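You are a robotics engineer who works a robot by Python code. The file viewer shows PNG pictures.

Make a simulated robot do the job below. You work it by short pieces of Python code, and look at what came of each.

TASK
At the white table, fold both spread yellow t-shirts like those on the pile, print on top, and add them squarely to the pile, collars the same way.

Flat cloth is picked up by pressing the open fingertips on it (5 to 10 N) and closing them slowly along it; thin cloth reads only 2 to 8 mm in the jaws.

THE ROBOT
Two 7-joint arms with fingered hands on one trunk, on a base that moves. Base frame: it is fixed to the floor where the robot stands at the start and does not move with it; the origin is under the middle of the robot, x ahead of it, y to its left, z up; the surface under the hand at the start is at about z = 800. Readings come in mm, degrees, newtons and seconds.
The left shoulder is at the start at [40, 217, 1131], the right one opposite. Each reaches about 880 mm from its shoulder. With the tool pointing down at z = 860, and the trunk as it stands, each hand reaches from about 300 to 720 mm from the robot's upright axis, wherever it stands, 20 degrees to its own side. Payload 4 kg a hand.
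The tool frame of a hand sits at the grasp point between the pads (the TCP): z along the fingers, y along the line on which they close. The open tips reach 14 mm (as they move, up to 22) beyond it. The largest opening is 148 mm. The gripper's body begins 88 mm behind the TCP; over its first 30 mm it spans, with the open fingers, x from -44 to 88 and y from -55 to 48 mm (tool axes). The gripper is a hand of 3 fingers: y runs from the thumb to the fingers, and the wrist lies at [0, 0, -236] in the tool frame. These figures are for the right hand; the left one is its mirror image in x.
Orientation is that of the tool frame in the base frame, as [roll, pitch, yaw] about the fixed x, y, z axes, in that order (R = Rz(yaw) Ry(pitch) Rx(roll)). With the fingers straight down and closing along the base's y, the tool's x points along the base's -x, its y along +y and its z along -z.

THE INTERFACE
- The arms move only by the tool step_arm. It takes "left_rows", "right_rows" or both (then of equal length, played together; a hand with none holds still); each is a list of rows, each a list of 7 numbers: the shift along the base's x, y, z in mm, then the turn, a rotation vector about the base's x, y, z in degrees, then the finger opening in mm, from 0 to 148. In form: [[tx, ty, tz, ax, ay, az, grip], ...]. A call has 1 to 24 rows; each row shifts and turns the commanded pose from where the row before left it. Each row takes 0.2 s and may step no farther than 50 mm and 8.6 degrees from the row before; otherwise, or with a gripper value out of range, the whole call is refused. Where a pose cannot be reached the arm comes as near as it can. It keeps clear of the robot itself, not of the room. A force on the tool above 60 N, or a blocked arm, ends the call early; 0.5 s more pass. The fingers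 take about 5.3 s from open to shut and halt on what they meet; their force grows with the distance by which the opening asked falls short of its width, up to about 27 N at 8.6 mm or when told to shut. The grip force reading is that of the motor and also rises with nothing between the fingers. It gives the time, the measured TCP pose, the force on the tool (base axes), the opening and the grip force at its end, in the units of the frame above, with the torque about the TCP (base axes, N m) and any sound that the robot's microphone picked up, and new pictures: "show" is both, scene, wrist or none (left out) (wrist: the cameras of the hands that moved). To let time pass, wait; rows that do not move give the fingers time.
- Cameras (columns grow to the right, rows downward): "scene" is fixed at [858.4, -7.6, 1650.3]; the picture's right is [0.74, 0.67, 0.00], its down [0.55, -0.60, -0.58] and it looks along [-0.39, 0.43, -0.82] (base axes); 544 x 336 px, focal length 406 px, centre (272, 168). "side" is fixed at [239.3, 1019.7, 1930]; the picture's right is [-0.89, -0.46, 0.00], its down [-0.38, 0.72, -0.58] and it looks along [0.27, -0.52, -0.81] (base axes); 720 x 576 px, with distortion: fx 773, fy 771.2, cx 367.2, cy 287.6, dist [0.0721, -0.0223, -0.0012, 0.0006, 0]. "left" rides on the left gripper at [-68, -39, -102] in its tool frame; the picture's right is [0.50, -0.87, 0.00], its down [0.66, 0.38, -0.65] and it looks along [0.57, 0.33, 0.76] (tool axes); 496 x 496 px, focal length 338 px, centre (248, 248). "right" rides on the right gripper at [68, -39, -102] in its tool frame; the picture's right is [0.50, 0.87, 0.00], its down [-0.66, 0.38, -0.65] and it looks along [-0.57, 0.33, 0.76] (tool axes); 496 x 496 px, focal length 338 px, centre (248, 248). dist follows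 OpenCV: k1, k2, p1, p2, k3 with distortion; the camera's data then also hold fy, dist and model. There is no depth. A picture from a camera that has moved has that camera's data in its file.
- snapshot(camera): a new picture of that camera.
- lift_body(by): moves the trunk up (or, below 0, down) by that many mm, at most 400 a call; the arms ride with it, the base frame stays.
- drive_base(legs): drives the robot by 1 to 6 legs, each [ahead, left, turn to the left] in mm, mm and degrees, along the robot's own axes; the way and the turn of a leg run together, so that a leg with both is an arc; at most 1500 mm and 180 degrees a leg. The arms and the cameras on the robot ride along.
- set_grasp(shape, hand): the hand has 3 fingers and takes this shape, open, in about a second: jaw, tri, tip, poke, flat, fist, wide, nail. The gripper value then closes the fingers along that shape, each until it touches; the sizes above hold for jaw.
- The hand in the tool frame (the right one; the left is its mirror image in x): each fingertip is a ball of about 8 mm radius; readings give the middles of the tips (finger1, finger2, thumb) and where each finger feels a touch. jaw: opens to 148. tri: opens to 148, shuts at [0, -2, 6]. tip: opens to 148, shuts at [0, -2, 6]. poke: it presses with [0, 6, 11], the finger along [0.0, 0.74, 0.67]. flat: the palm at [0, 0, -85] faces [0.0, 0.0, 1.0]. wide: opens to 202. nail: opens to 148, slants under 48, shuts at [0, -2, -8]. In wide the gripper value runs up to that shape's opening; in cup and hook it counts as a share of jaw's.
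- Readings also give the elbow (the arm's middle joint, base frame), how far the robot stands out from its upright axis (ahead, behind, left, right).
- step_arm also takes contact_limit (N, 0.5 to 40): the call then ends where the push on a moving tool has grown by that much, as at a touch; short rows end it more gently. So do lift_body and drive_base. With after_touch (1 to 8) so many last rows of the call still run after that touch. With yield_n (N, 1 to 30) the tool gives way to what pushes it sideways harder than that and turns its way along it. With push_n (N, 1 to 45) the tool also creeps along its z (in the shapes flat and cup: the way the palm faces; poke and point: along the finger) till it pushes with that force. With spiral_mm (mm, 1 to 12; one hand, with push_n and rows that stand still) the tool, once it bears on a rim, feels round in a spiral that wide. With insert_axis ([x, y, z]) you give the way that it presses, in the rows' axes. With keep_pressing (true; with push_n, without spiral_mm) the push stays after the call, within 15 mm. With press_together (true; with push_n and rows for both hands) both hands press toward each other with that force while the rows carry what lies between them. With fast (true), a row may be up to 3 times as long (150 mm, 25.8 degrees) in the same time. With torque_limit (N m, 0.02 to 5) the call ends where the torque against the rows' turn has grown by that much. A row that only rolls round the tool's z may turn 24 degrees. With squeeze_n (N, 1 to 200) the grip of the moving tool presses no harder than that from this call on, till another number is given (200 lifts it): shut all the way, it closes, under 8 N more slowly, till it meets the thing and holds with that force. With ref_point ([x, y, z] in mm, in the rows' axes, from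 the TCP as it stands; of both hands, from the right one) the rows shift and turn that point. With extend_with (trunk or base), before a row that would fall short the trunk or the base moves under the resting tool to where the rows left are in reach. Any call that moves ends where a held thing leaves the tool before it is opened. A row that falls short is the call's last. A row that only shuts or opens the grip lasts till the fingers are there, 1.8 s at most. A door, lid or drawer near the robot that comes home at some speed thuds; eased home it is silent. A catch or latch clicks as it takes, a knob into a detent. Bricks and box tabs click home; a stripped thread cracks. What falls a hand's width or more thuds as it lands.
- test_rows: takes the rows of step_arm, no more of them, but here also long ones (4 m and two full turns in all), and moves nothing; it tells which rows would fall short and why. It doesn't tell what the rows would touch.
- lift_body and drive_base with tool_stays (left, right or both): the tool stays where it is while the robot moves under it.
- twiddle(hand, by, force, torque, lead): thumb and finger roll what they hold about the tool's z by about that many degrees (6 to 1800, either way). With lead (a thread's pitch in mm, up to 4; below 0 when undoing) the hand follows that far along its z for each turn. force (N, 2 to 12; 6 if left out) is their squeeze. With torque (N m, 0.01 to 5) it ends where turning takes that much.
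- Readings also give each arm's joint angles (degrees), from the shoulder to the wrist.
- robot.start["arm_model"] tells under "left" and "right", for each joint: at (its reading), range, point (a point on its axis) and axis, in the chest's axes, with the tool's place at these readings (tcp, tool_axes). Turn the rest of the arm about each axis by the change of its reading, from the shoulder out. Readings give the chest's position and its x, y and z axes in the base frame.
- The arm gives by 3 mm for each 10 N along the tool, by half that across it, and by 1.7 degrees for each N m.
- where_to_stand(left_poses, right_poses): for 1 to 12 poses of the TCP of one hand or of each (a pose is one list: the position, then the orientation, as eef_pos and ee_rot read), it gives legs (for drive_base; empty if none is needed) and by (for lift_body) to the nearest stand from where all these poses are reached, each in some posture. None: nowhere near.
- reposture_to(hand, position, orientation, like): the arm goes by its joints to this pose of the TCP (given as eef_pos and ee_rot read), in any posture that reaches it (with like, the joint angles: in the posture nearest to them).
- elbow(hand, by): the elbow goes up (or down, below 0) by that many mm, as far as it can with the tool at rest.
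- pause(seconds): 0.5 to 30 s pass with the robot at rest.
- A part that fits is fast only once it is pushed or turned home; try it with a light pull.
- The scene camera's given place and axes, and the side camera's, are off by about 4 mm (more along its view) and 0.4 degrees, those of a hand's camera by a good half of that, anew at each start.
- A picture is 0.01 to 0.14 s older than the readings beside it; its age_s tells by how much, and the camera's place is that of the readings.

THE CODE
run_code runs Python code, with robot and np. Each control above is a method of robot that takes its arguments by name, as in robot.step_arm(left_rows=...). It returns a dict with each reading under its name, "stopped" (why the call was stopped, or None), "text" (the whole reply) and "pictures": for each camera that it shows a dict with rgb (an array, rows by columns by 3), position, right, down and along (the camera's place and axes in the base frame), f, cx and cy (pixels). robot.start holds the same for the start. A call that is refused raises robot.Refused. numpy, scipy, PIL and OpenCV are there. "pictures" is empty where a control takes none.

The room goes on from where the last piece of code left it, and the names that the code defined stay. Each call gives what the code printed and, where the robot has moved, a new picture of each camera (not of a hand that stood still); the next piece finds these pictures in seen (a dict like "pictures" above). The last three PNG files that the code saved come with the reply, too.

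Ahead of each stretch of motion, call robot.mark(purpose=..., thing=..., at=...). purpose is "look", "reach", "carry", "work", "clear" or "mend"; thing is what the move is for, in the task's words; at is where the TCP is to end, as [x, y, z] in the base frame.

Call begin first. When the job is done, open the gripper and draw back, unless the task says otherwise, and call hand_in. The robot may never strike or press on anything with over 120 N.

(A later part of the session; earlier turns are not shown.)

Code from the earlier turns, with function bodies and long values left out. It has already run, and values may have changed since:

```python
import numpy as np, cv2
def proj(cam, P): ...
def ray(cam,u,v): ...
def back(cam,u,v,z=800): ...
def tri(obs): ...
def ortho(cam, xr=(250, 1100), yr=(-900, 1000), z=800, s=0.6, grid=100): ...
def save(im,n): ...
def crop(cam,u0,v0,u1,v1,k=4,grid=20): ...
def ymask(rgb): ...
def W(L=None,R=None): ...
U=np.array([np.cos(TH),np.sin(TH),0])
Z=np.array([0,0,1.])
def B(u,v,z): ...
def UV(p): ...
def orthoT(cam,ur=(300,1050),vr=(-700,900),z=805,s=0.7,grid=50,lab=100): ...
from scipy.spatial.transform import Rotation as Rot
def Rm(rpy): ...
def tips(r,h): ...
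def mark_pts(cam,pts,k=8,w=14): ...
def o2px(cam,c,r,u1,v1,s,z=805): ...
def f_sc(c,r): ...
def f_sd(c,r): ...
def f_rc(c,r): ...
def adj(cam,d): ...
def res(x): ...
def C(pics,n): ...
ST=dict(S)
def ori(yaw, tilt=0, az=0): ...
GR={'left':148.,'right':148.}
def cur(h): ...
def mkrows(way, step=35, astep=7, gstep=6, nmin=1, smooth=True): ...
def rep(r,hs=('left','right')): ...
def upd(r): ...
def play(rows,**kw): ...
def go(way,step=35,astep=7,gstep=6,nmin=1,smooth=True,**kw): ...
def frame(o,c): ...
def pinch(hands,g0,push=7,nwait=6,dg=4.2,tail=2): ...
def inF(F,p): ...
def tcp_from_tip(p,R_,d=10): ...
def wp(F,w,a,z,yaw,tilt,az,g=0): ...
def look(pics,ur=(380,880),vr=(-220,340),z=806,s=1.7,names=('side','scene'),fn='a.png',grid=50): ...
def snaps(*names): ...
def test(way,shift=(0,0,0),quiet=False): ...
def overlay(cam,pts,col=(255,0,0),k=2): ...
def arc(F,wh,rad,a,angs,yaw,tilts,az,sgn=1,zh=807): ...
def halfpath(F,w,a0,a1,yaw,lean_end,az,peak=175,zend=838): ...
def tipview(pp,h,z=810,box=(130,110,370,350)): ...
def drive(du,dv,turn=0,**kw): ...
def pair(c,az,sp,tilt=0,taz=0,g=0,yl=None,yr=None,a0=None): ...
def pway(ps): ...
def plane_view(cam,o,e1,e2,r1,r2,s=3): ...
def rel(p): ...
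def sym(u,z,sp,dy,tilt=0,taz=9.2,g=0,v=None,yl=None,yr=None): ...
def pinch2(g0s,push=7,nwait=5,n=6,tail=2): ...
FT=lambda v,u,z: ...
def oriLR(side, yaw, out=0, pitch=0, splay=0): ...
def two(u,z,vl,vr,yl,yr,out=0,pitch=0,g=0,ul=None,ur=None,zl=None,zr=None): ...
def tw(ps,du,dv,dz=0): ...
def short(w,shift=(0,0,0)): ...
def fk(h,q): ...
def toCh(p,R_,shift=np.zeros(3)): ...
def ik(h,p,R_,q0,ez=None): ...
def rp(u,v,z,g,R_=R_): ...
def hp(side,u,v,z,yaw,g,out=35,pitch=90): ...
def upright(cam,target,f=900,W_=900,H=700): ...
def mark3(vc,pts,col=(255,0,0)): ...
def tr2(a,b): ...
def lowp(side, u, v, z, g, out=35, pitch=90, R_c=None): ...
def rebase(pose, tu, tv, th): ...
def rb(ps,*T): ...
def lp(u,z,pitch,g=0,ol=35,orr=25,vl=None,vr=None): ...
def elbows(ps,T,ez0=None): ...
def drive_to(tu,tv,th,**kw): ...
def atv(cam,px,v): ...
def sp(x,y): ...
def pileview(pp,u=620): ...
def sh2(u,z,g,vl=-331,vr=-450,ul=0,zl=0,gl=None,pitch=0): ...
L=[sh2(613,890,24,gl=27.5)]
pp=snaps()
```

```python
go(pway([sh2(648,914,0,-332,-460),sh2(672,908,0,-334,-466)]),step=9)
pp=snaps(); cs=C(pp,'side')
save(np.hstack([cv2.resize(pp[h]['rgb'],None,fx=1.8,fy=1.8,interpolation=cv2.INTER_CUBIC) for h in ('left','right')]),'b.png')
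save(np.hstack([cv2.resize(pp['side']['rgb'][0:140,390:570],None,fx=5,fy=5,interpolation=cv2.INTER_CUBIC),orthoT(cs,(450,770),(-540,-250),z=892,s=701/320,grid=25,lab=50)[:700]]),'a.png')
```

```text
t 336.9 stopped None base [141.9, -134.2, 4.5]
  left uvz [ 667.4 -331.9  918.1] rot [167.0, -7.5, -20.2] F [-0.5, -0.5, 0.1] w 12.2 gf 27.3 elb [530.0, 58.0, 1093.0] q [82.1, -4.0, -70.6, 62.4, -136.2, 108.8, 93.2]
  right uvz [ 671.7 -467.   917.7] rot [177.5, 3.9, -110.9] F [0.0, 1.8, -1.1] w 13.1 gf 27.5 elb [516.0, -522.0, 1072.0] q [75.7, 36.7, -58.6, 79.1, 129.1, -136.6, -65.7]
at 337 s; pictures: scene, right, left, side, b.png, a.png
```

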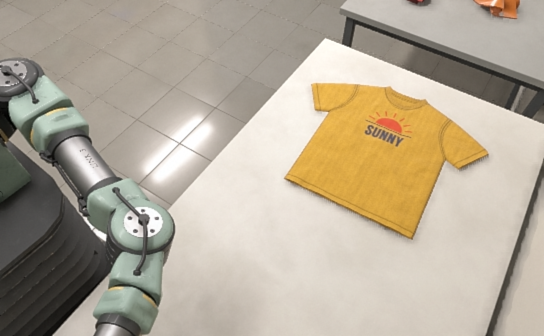

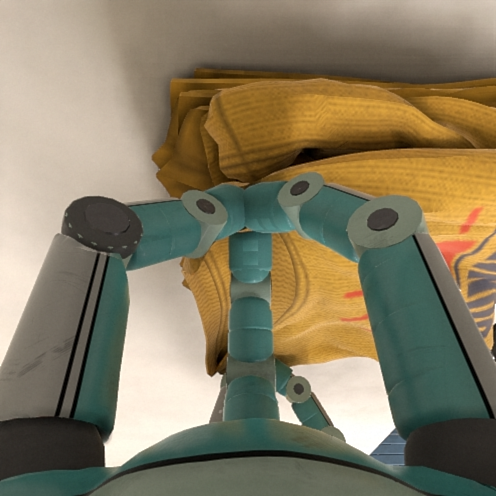

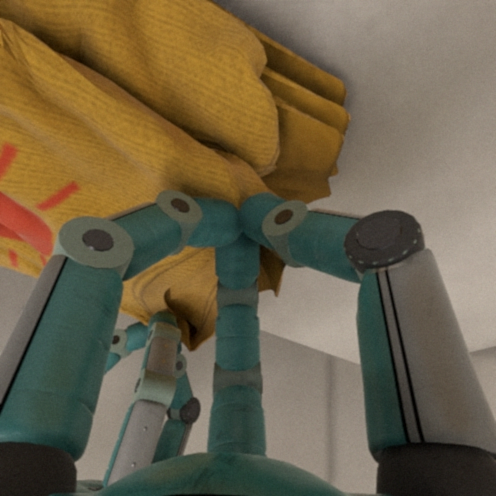

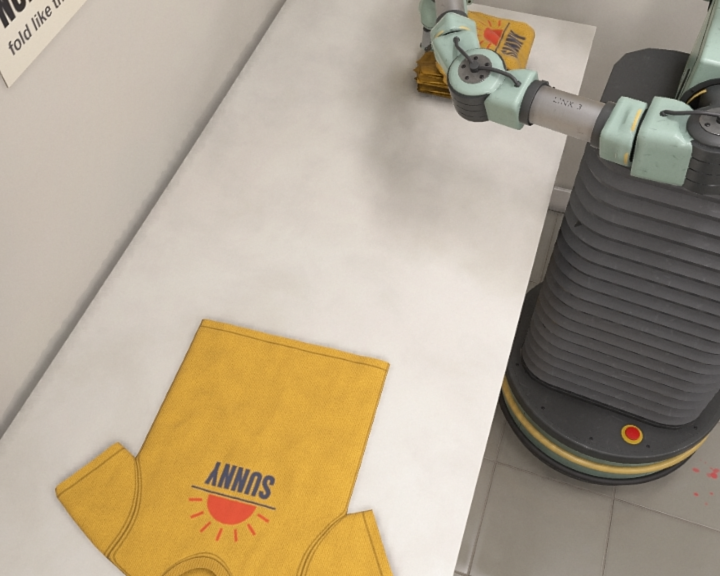

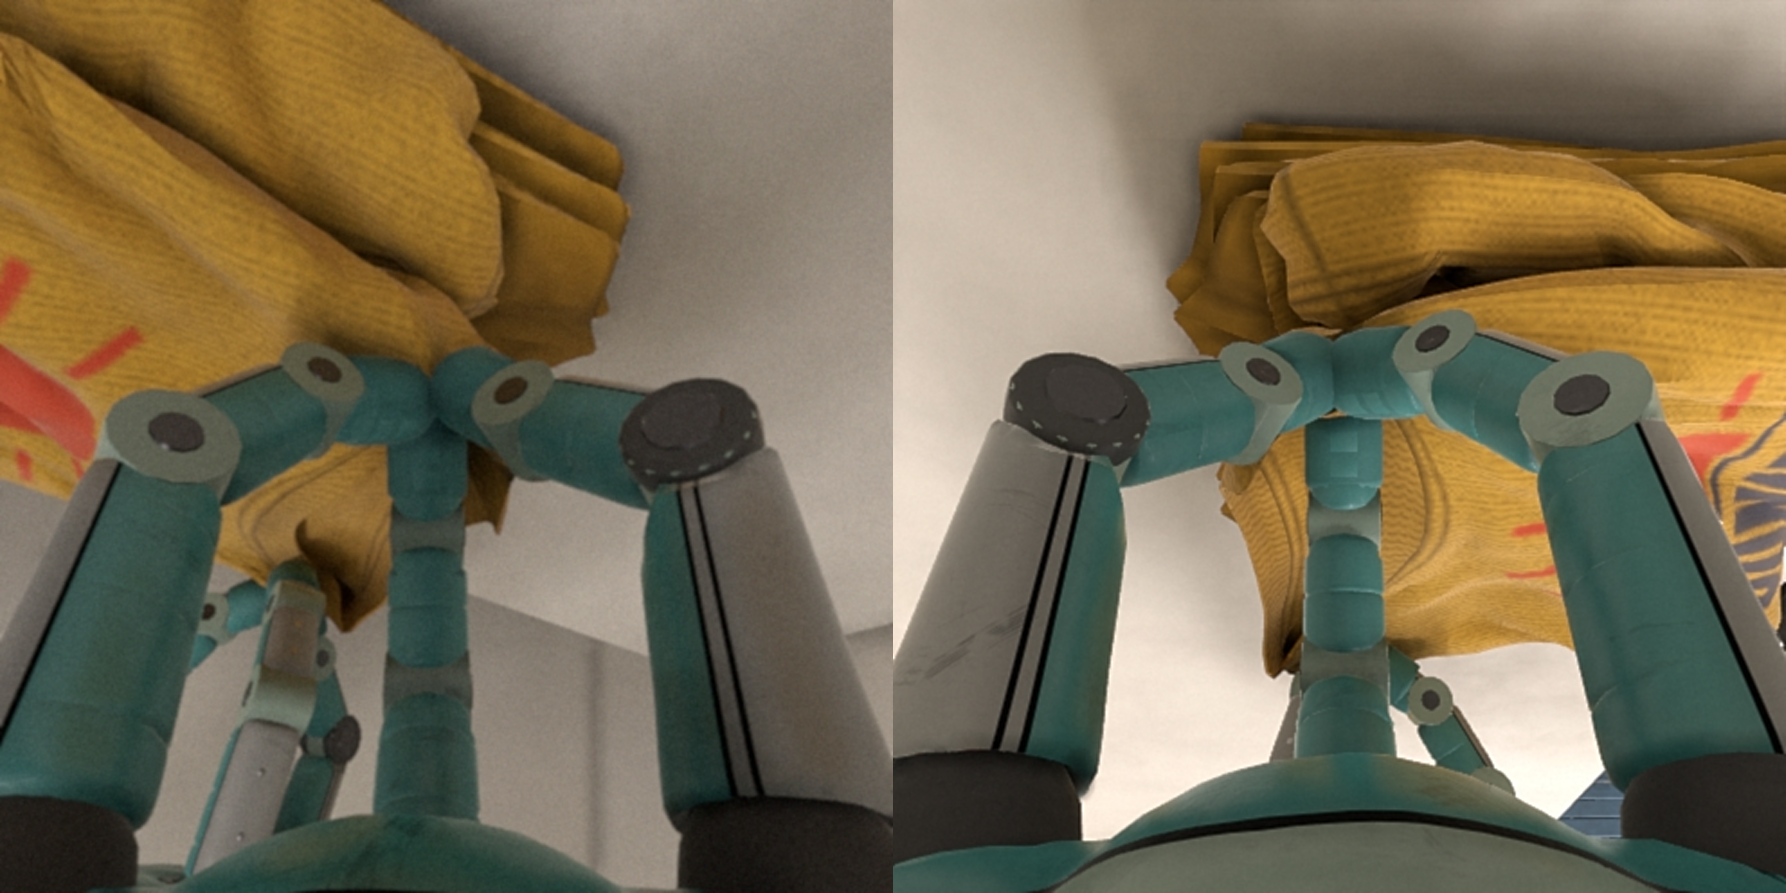

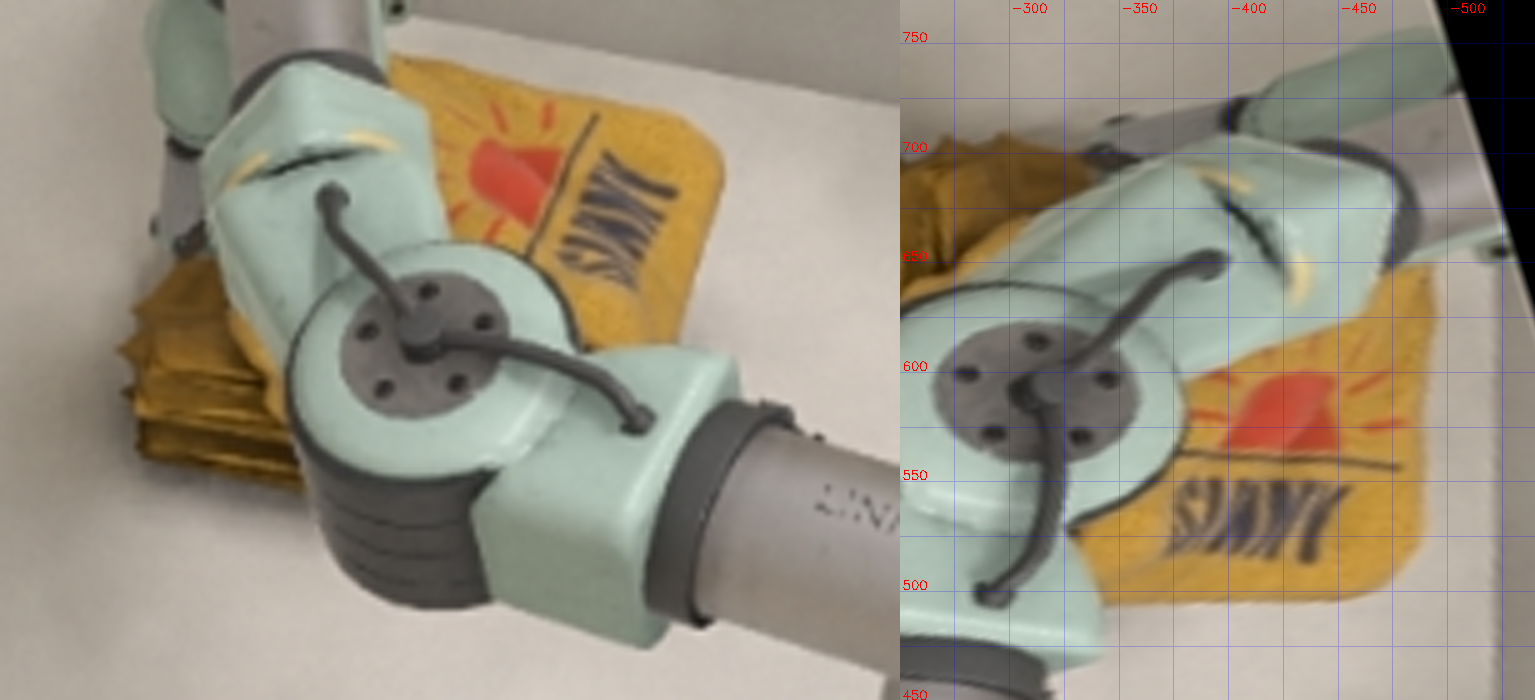

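```python
go(pway([sh2(679,900,0,-333,-466),sh2(680,889,0,-333,-466),sh2(680,890,28,-333,-466)]),step=8,gstep=6,smooth=False)
robot.mark(purpose='clear',thing='yellow t-shirt on the pile',at=[float(x) for x in B(640,-250,990)])
w=pway([sh2(681,925,28,-333,-466),sh2(670,975,28,-325,-462)])
assert test(w,quiet=True)
go(w,step=25)
pp=snaps()
a=orthoT(C(pp,'left'),(480,760),(-540,-260),z=888,s=3.2,grid=25,lab=25)
b=orthoT(C(pp,'right'),(480,760),(-540,-260),z=888,s=3.2,grid=25,lab=25)
save(np.hstack([a,b]),'c.png')
```

```text
t 339.9 stopped None base [141.9, -134.2, 4.5]
  left uvz [ 676.7 -330.2  898.9] rot [167.0, -7.5, -20.2] F [-0.2, 0.5, -0.1] w 27.0 gf 0.2 elb [529.0, 55.0, 1083.1] q [80.6, -4.4, -71.0, 59.6, -136.4, 106.6, 91.7]
  right uvz [ 680.2 -467.4  899.3] rot [177.6, 4.4, -110.9] F [-0.3, 0.6, 0.5] w 28.6 gf 0.1 elb [517.0, -515.0, 1058.0] q [73.0, 35.3, -56.4, 76.9, 124.7, -134.9, -69.1]
t 341.6 stopped None base [141.9, -134.2, 4.5]
  left uvz [ 666.1 -322.5  985.2] rot [167.0, -7.5, -20.2] F [-0.2, 0.4, 0.2] w 27.4 gf 0.1 elb [533.0, 65.0, 1139.0] q [89.3, -2.9, -70.0, 62.8, -132.7, 114.1, 91.9]
  right uvz [ 670.  -462.9  985.4] rot [177.5, 4.4, -111.4] F [0.1, -0.4, -0.5] w 28.7 gf 0.0 elb [522.0, -522.0, 1122.0] q [85.4, 37.0, -63.0, 78.1, 139.9, -141.4, -59.5]
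at 342 s; pictures: scene, right, left, side, c.png
```

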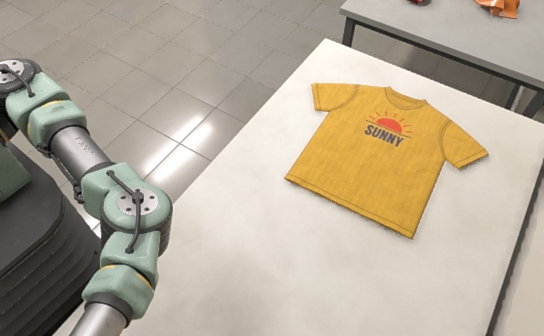

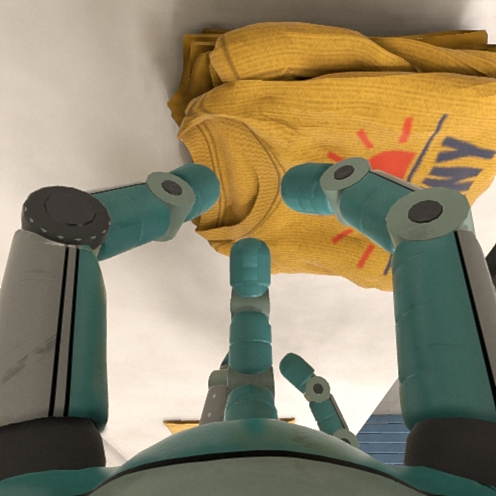

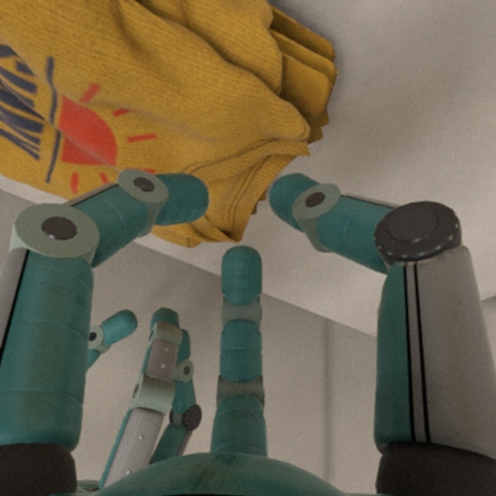

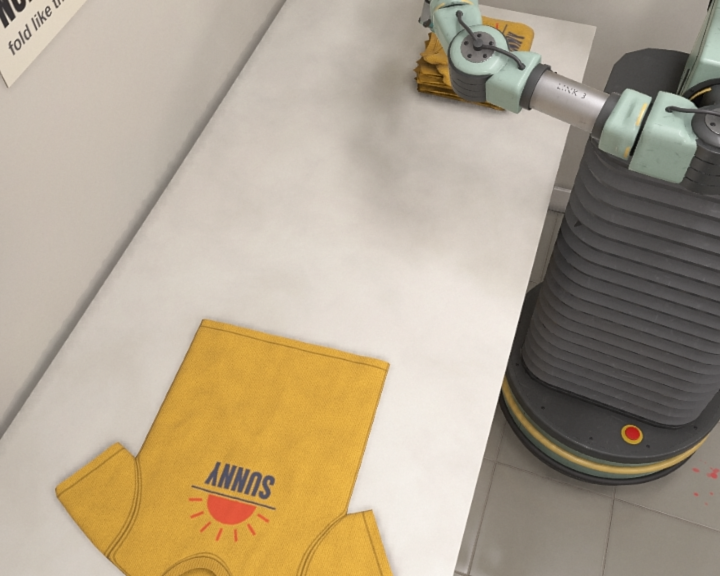

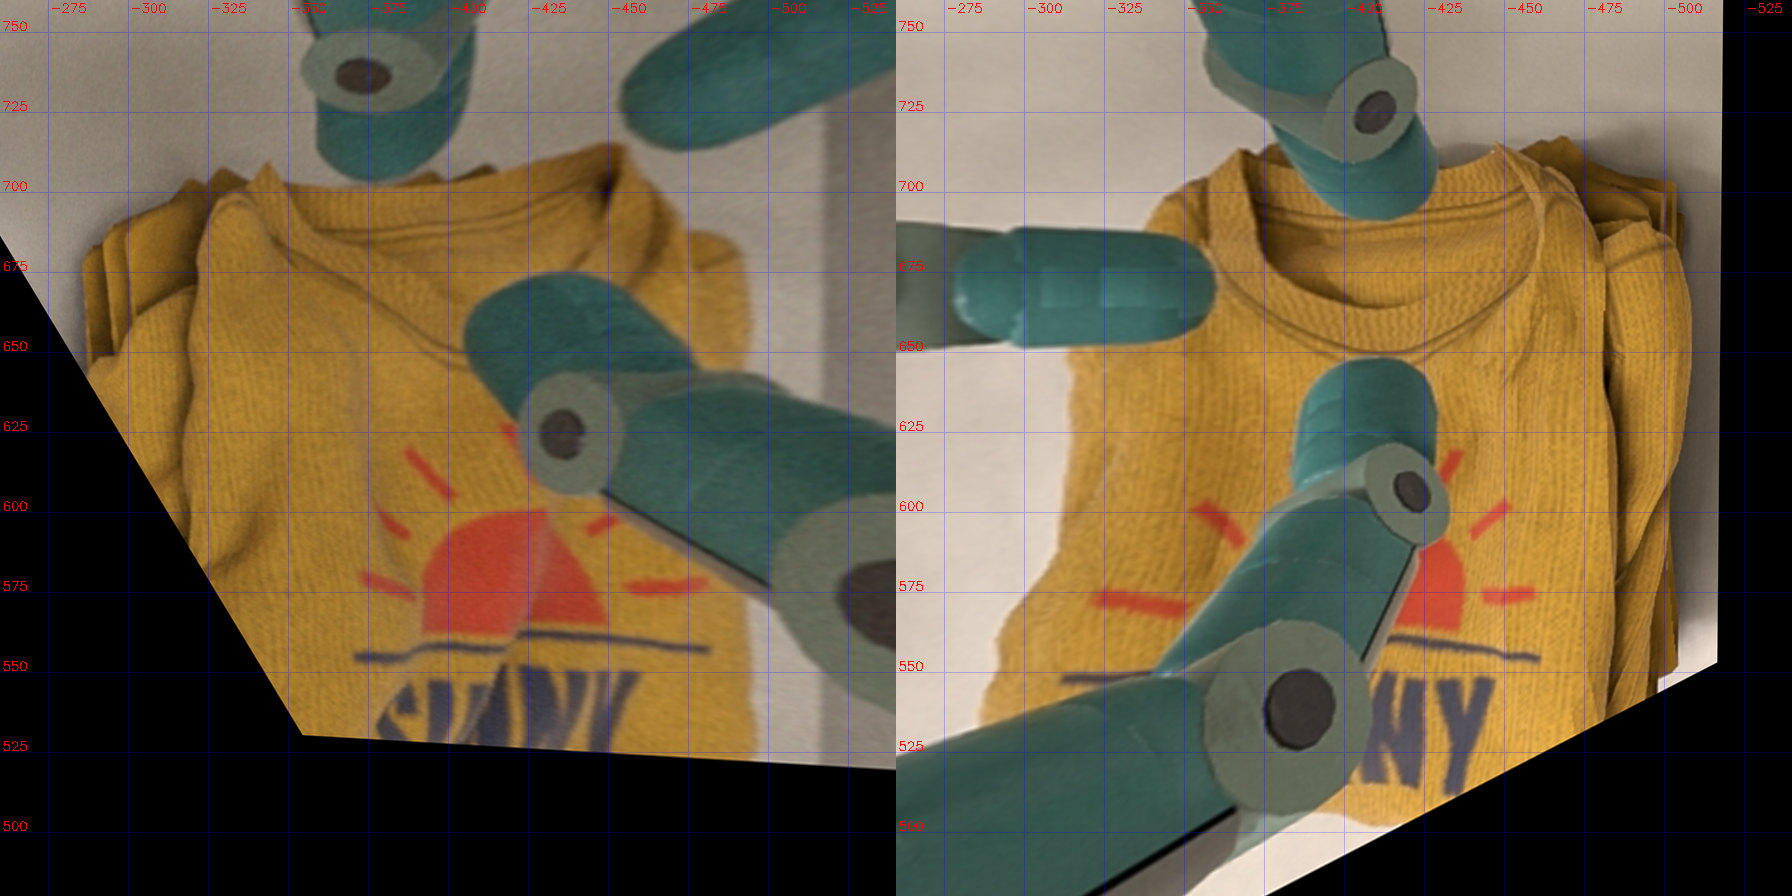

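```python
ppB=pp
look(pp,ur=(420,1000),vr=(560,860),z=804,s=1.7,names=('side','scene'),fn='a.png',grid=25)
a=orthoT(C(pp,'scene'),(760,1000),(650,850),z=804,s=4,grid=25,lab=25); b=orthoT(C(pp,'scene'),(430,670),(650,850),z=804,s=4,grid=25,lab=25)
save(np.hstack([a,b]),'b.png')
```

```text
at 342 s; pictures: a.png, b.png
```

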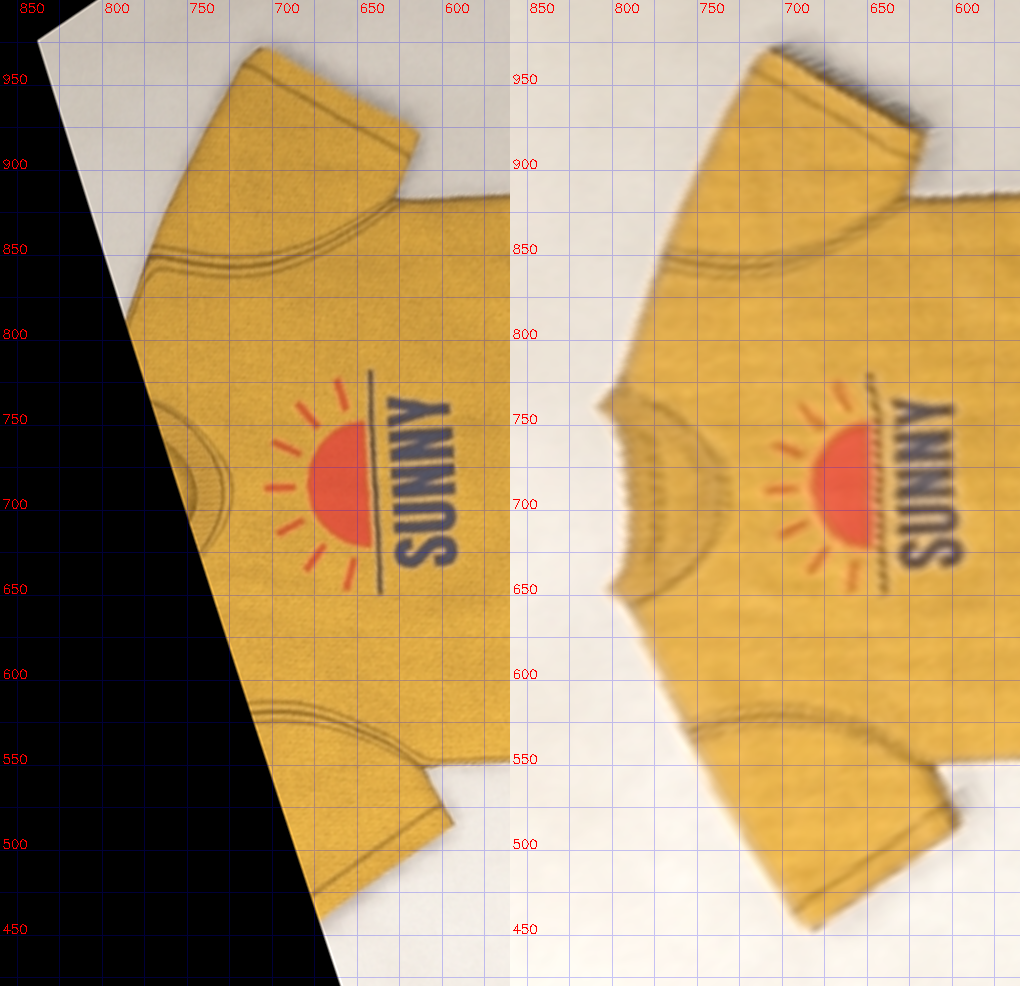

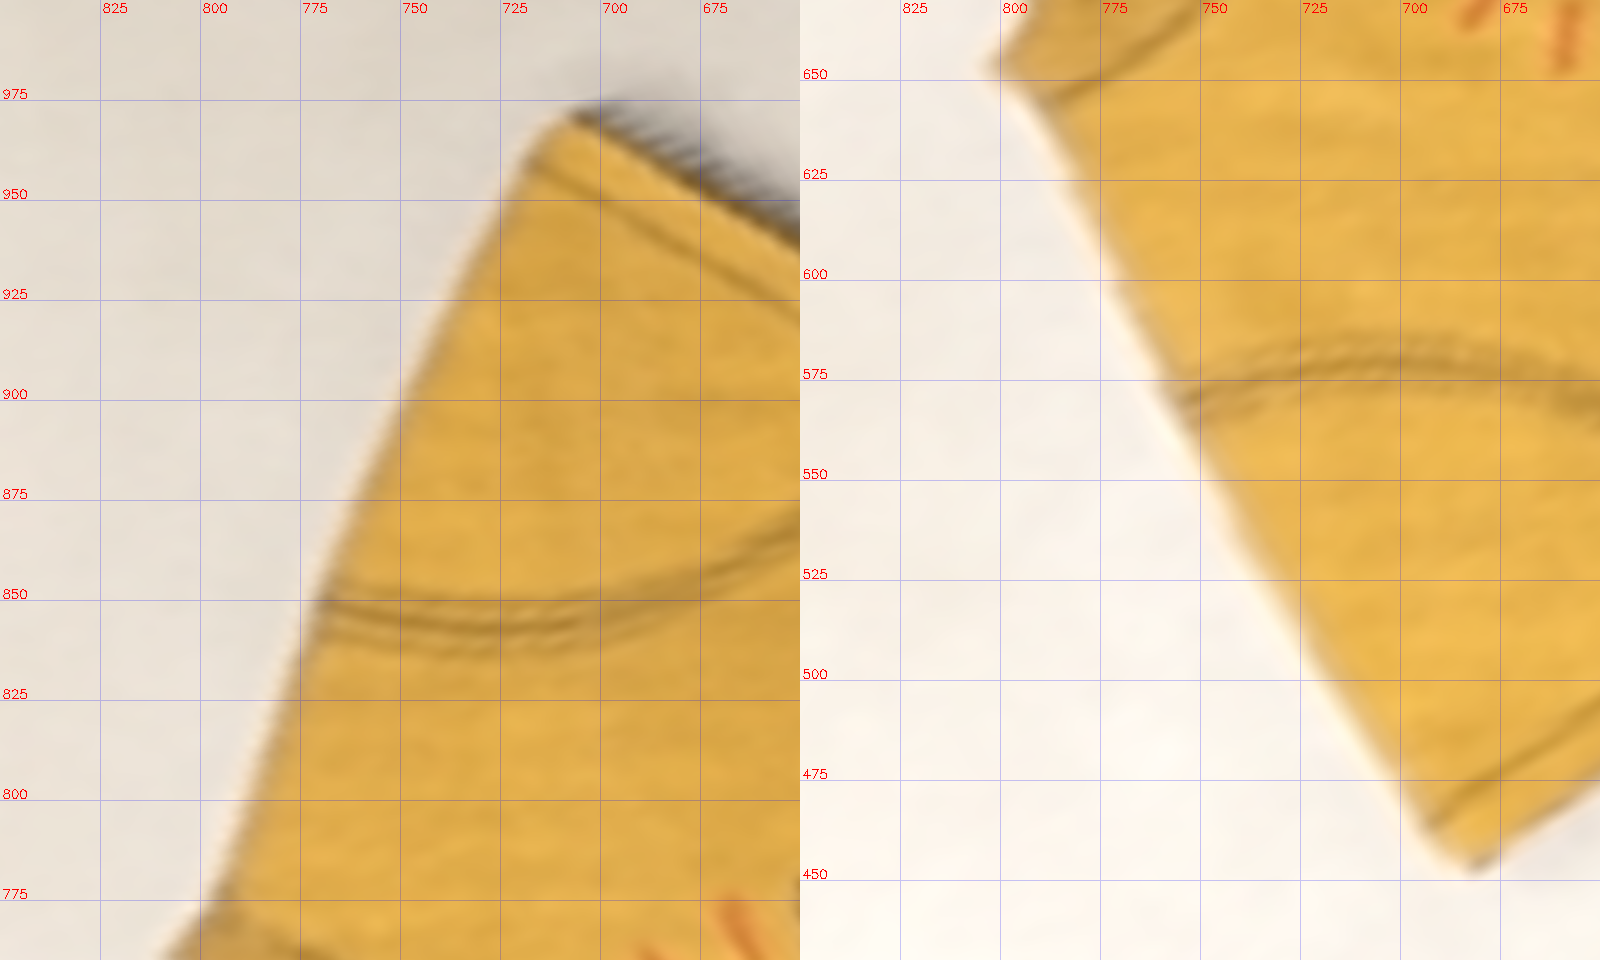

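```python
def camfrom(side,uvz,rot):
    R_=Rm(rot); s=1 if side=='right' else -1
    return {'position':B(*uvz)+R_.apply([68*s,-39,-102]),'right':R_.apply([0.5,0.87*s,0]),'down':R_.apply([-0.66*s,0.38,-0.65]),'along':R_.apply([-0.57*s,0.33,0.76]),'f':338,'cx':248,'cy':248}
c=camfrom('right',(326.5,25.1,835.6),[-90.2,-29.5,-42.7]); print('left foot',UV(back(c,222,350,15)).round(0),'grey foot',UV(back(c,182,342,15)).round(0))
c=camfrom('left',(327.2,218.3,835.9),[-90.0,30.2,-118.8]); print('right foot',UV(back(c,280,350,15)).round(0))
FAR=np.array([832,760.]); NEAR=np.array([588,747.])
def shp(z,g,pr=0,pl=0):
    return (wp(FT,NEAR[1],NEAR[0],z,215,pl,189,g),wp(FT,FAR[1],FAR[0],z,171,pr,200,g))
for T in ((105,800,20),(105,800,30),(105,850,22),(105,850,32),(105,760,30),(105,900,25),(105,760,40)):
    print(T,short(pway(rb([shp(900,27.5),shp(806,27.5),shp(900,0,15,10),shp(1000,0,30,20)],*T))))
```

```text
left foot [423. 850.  15.] grey foot [ 379. 1070.   15.]
right foot [ 421. -621.   15.]
(105, 800, 20) left hand would fall short: row 2 (row 2: the arm would meet the other arm; short by 84.0 mm and 0.0 degrees | right hand would fall short: row 2 (row 2: the arm would meet the other arm; short by 89.0 mm and 1.0 degrees
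(105, 800, 30) left hand would fall short: row 1, 2, 3, 4 (row 1: joint 2 at its end; short by 60.0 mm and 6.0 degrees; no clear posture reaches the last pose from here; it does with th
(105, 850, 22) left hand would fall short: row 1, 2, 3, 4 (row 1: joint 2 at its end; short by 49.0 mm and 7.0 degrees; no clear posture reaches the last pose from here; it does with th | right hand would fall short: row 2 (row 2: joint 7 at its end; short by 46.0 mm and 0.0 degrees
(105, 850, 32) left hand would fall short: row 1, 2, 3, 4 (row 1: joint 2 at its end; short by 123.0 mm and 10.0 degrees; no clear posture reaches the last pose from here; it does with 
(105, 760, 30) left hand would fall short: row 1, 2, 3 (row 1: joint 2 at its end; short by 21.0 mm and 3.0 degrees
(105, 900, 25) left hand would fall short: row 1, 2, 3, 4 (row 1: joint 2 at its end; short by 121.0 mm and 12.0 degrees; no clear posture reaches the last pose from here; it does with  | right hand would fall short: row 2 (row 2: joint 7 at its end; short by 28.0 mm and 0.0 degrees
(105, 760, 40) left hand would fall short: row 1, 2, 3, 4 (row 1: joint 2 at its end; short by 99.0 mm and 6.0 degrees; no clear posture reaches the last pose from here; it does with th
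at 342 s; pictures: scene, side
```

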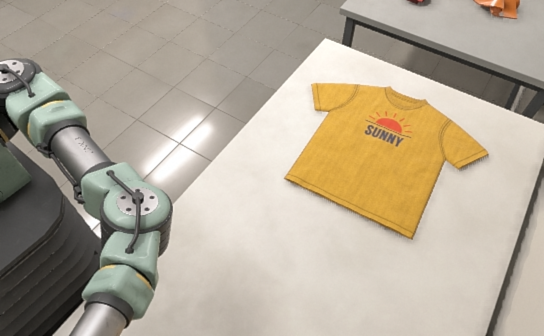

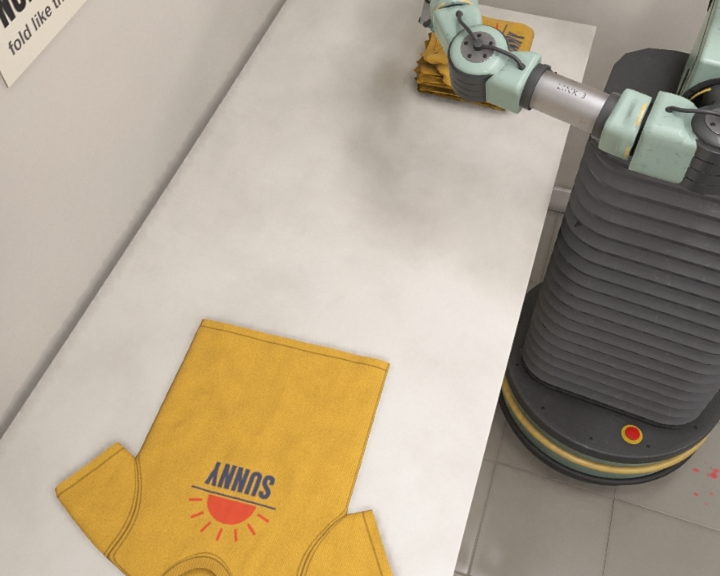

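```python
def shp(z,g,pr=0,pl=0,ol=6):
    Rl=Rot.from_rotvec(np.cross(Z,-U)*pl,degrees=True)*ori(215,ol,125)
    return ((tcp_from_tip(B(*NEAR,z),Rl),Rl,g),wp(FT,FAR[1],FAR[0],z,171,pr,200,g))
for T in ((105,720,24),(105,720,30),(105,690,30),(105,690,36),(105,740,26),(105,660,34),(105,760,24)):
    print(T,short(pway(rb([shp(900,27.5),shp(806,27.5),shp(900,0,15,5),shp(1000,0,30,10)],*T))))
```

```text
(105, 720, 24) right hand would fall short: row 2 (row 2: joint 7 at its end; short by 83.0 mm and 0.0 degrees
(105, 720, 30) every row is in reach
(105, 690, 30) right hand would fall short: row 2 (row 2: joint 7 at its end; short by 15.0 mm and 0.0 degrees
(105, 690, 36) every row is in reach
(105, 740, 26) right hand would fall short: row 2 (row 2: joint 7 at its end; short by 31.0 mm and 0.0 degrees
(105, 660, 34) every row is in reach
(105, 760, 24) right hand would fall short: row 2 (row 2: joint 7 at its end; short by 47.0 mm and 0.0 degrees
at 342 s; pictures: scene, side
```

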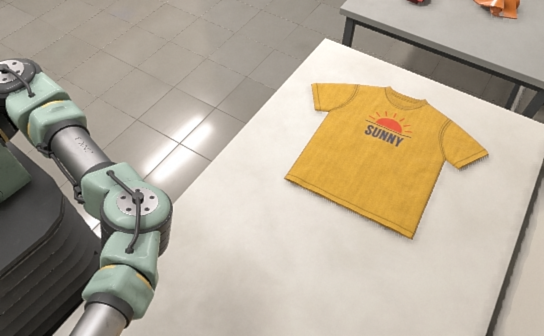

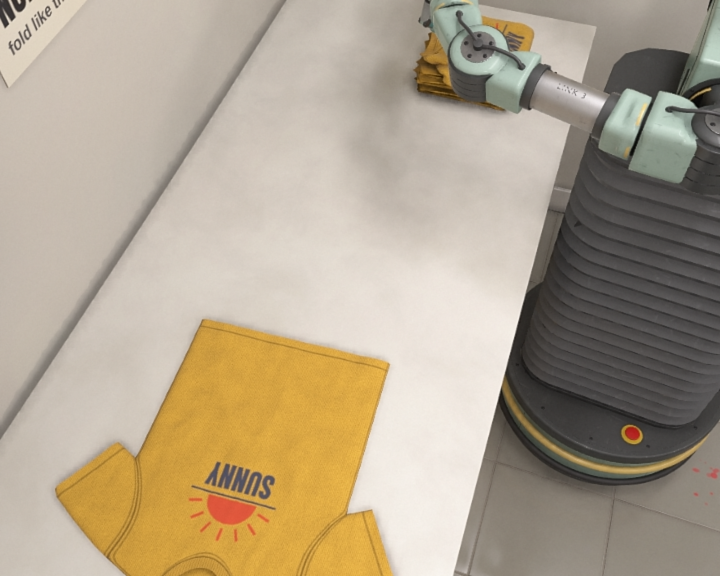

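```python
names=['B','UV','ori','oriLR','wp','hp','two','lp','sh2','lowp','shp','pair','sym','pway','tcp_from_tip','test','short','tw','rb','rebase','elbows','go','play','pinch','pinch2','drive','drive_to','upd','rep','snaps','C','look','orthoT','upright','mark3','pileview','tipview','plane_view','overlay','tips','tri','back','proj','save']
rep(ST); print(GR)
pp=snaps(); save(pp['side']['rgb'],'a.png'); save(pp['scene']['rgb'],'b.png')
save(orthoT(C(pp,'side'),(350,1120),(-700,950),z=805,s=0.8),'c.png')
```

```text
t 341.6 stopped None base [141.9, -134.2, 4.5]
  left uvz [ 666.1 -322.5  985.2] rot [167.0, -7.5, -20.2] F [-0.2, 0.4, 0.2] w 27.4 gf 0.1 elb [533.0, 65.0, 1139.0] q [89.3, -2.9, -70.0, 62.8, -132.7, 114.1, 91.9]
  right uvz [ 670.  -462.9  985.4] rot [177.5, 4.4, -111.4] F [0.1, -0.4, -0.5] w 28.7 gf 0.0 elb [522.0, -522.0, 1122.0] q [85.4, 37.0, -63.0, 78.1, 139.9, -141.4, -59.5]
{'left': 28.0, 'right': 28.0}
at 342 s; pictures: a.png, b.png, c.png
```

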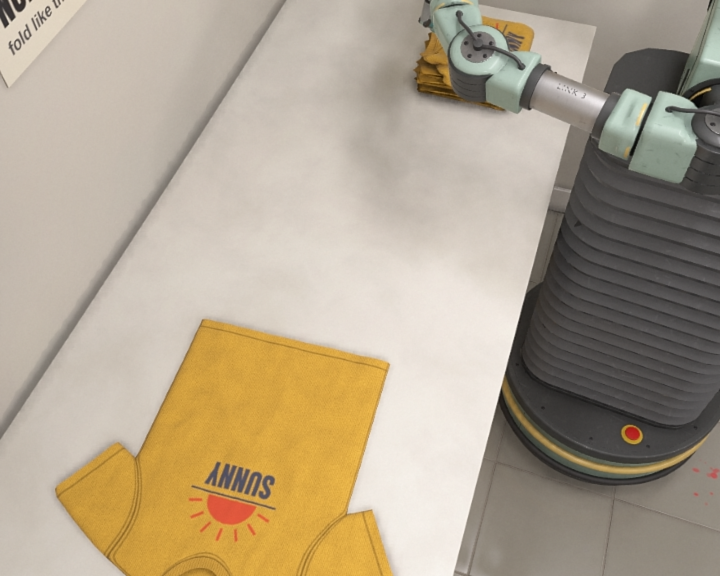

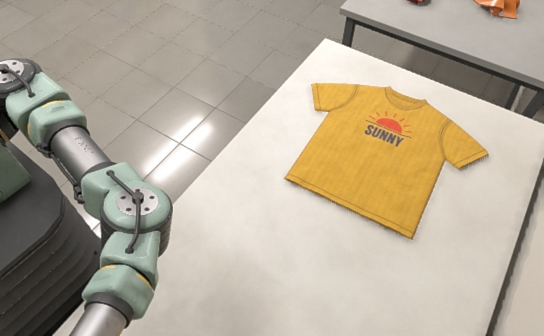

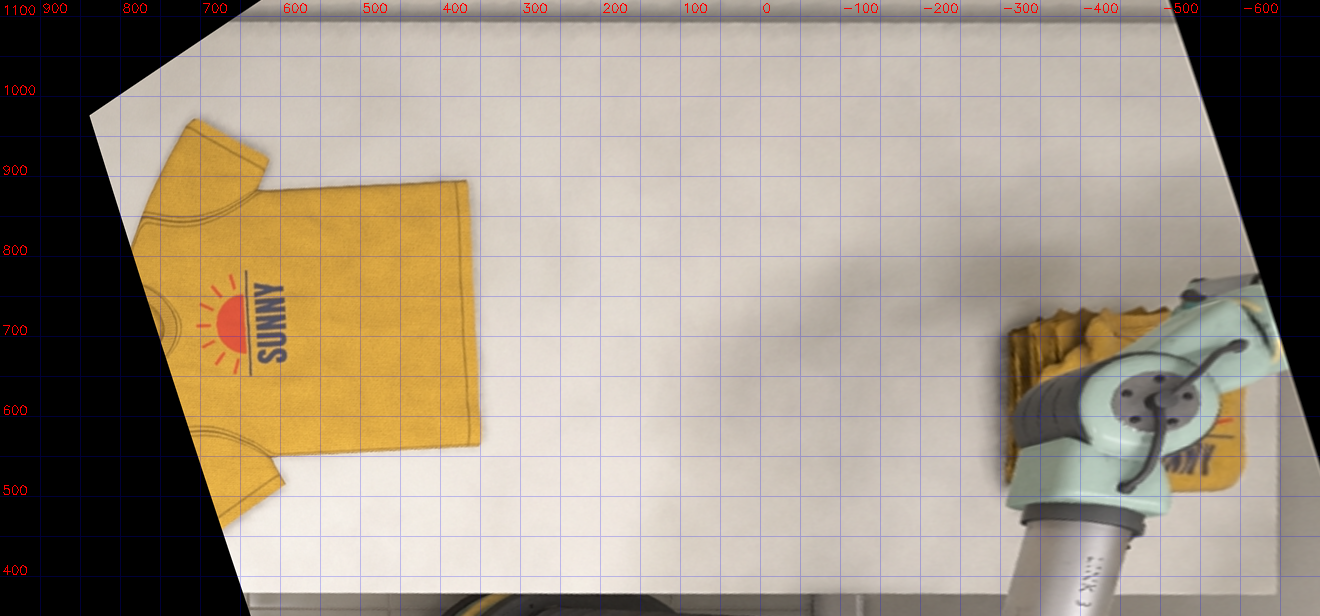

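```python
T=(105,720,30)
ps=rb([shp(930,27),shp(880,27),shp(835,27),shp(815,27)],*T)
for q in ps: print([UV(p[0]).round(0) for p in q])
print(short(pway(ps)))
print(FAR,NEAR)
save(np.hstack([orthoT(C(pp,'scene'),(400,1020),(560,860),z=806,s=1.5,grid=25,lab=50),orthoT(C(pp,'side'),(400,1020),(560,860),z=806,s=1.5,grid=25,lab=50)]),'a.png')
print(ST.keys())
print({k:ST[k] for k in ST if 'stand' in k or 'reach' in k or 'out' in k})
```

```text
[array([ 531., -407.,  940.]), array([ 739., -536.,  940.])]
[array([ 531., -407.,  890.]), array([ 739., -536.,  890.])]
[array([ 531., -407.,  845.]), array([ 739., -536.,  845.])]
[array([ 531., -407.,  825.]), array([ 739., -536.,  825.])]
every row is in reach
[832. 760.] [588. 747.]
dict_keys(['stopped', 'text', 'time_s', 'left_eef_pos', 'left_ee_rot', 'left_contact_force', 'left_wrist_torque', 'left_width', 'left_grasp_force', 'left_shape', 'left_fingertips', 'left_joint angles', 'left_elbow', 'right_eef_pos', 'right_ee_rot', 'right_contact_force', 'right_wrist_torque', 'right_width', 'right_grasp_force', 'right_shape', 'right_fingertips', 'right_joint angles', 'right_elbow', 'trunk travel left (down, up)', 'robot x, y, heading', 'stands out', 'chest position', 'chest axes', 'pictures', 'arm_model', "left joints allow a turn about the tool's z of", "right joints allow a turn about the tool's z of", 'left_mean force', 'right_mean force', 'right hand out of reach, approached as far as the arm can', 'stopped in row 5 (right hand)', 'taken', 'stopped in row 7 (left hand)'])
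{'stands out': [640.0, 280.0, 280.0, 500.0], "left joints allow a turn about the tool's z of": [270.0, -90.0], "right joints allow a turn about the tool's z of": [280.0, -120.0], 'right hand out of reach, approached as far as the arm can': 'row 7 (row 7: joint 5 at its end (1 is at the shoulder); short by 2.0 mm and 3.0 degrees)'}
at 342 s; pictures: scene, side, a.png
```

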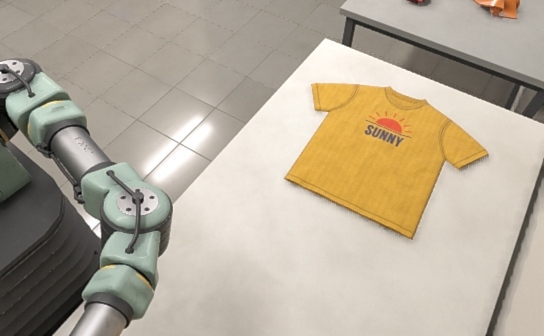

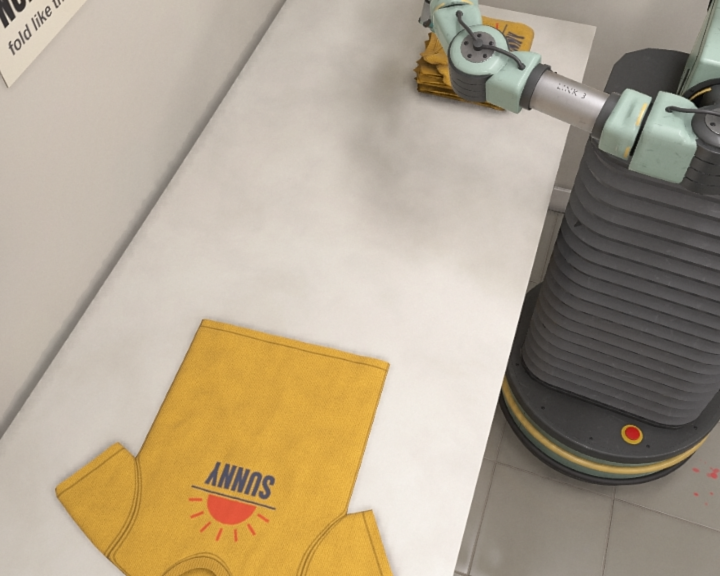

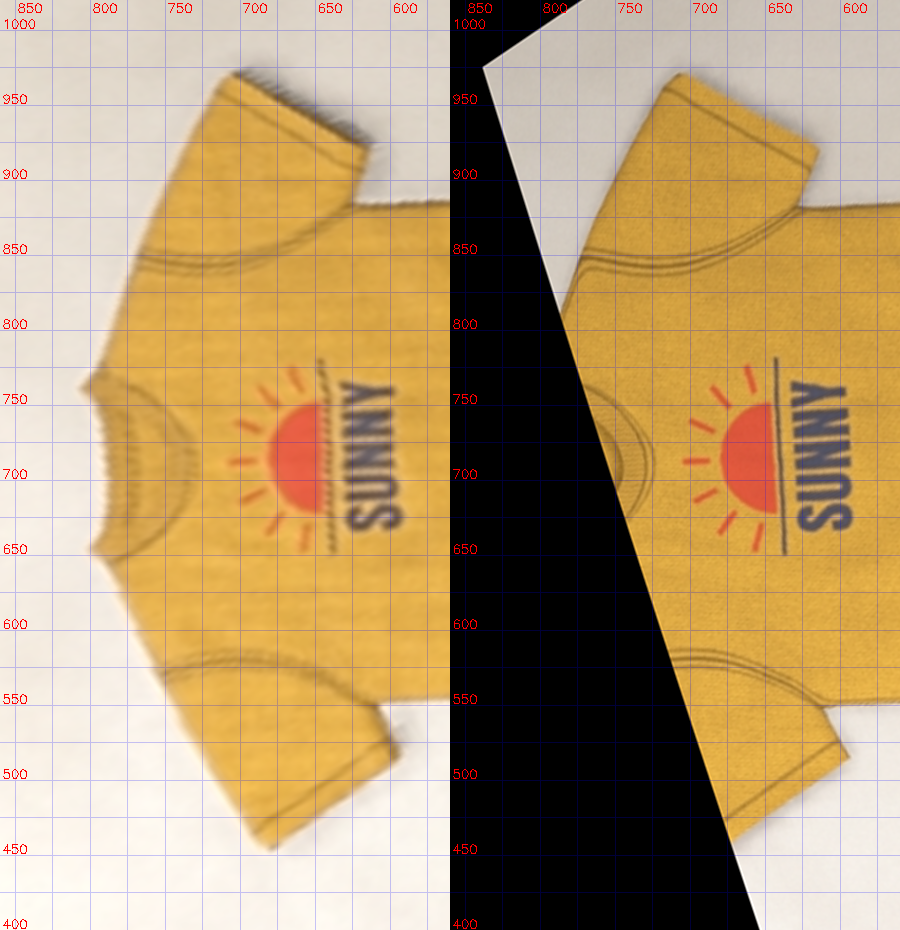

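```python
def drive_path(pts,**kw):
    x,y,hd=ST['robot x, y, heading']; p=np.array([x,y,0.]); legs=[]
    for tu,tv,th in pts:
        turn=(9.2+th-hd) if th is not None else 0; d=B(tu,tv,0)-p
        a=np.radians(hd+turn/2); k=1 if abs(turn)<1e-3 else np.radians(turn/2)/np.sin(np.radians(turn/2))
        legs.append([float(k*(d[0]*np.cos(a)+d[1]*np.sin(a))),float(k*(-d[0]*np.sin(a)+d[1]*np.cos(a))),float(turn)])
        p=B(tu,tv,0); hd+=turn
    print(np.round(legs,1))
    r=upd(robot.drive_base(legs=legs,**kw)); rep(r); print('base uv',UV([*r['robot x, y, heading'][:2],0]).round(0),'th',round(r['robot x, y, heading'][2]-9.2,1)); return r
robot.mark(purpose='reach',thing='second yellow t-shirt (shoulders)',at=[float(x) for x in B(832,760,825)])
r=drive_path([(72,420,None),(102,720,30)])
pp=snaps()
save(cv2.resize(pp['side']['rgb'][0:140,390:570],None,fx=6,fy=6,interpolation=cv2.INTER_CUBIC),'a.png')
save(orthoT(C(pp,'side'),(450,770),(-540,-250),z=890,s=2.6,grid=25,lab=50),'b.png')
```

```text
[[-93.6 569.4   0. ]
 [ 96.4 290.6  34.7]]
t 347.4 stopped None base [-4.4, 734.6, 38.5]
  left uvz [658.2 892.9 985.2] rot [167.1, -7.5, 13.9] F [0.2, 0.9, 0.0] w 27.4 gf 0.1 elb [206.0, 1117.0, 1139.0] q [89.3, -3.0, -70.0, 62.7, -132.7, 114.1, 91.9]
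  right uvz [740.  778.7 985.5] rot [177.3, 4.4, -77.4] F [-0.4, 0.0, 0.1] w 28.7 gf 0.1 elb [525.0, 626.0, 1122.0] q [85.5, 37.0, -63.2, 77.8, 140.2, -141.5, -59.6]
base uv [113. 726.   0.] th 29.3
at 347 s; pictures: scene, right, left, side, a.png, b.png
```

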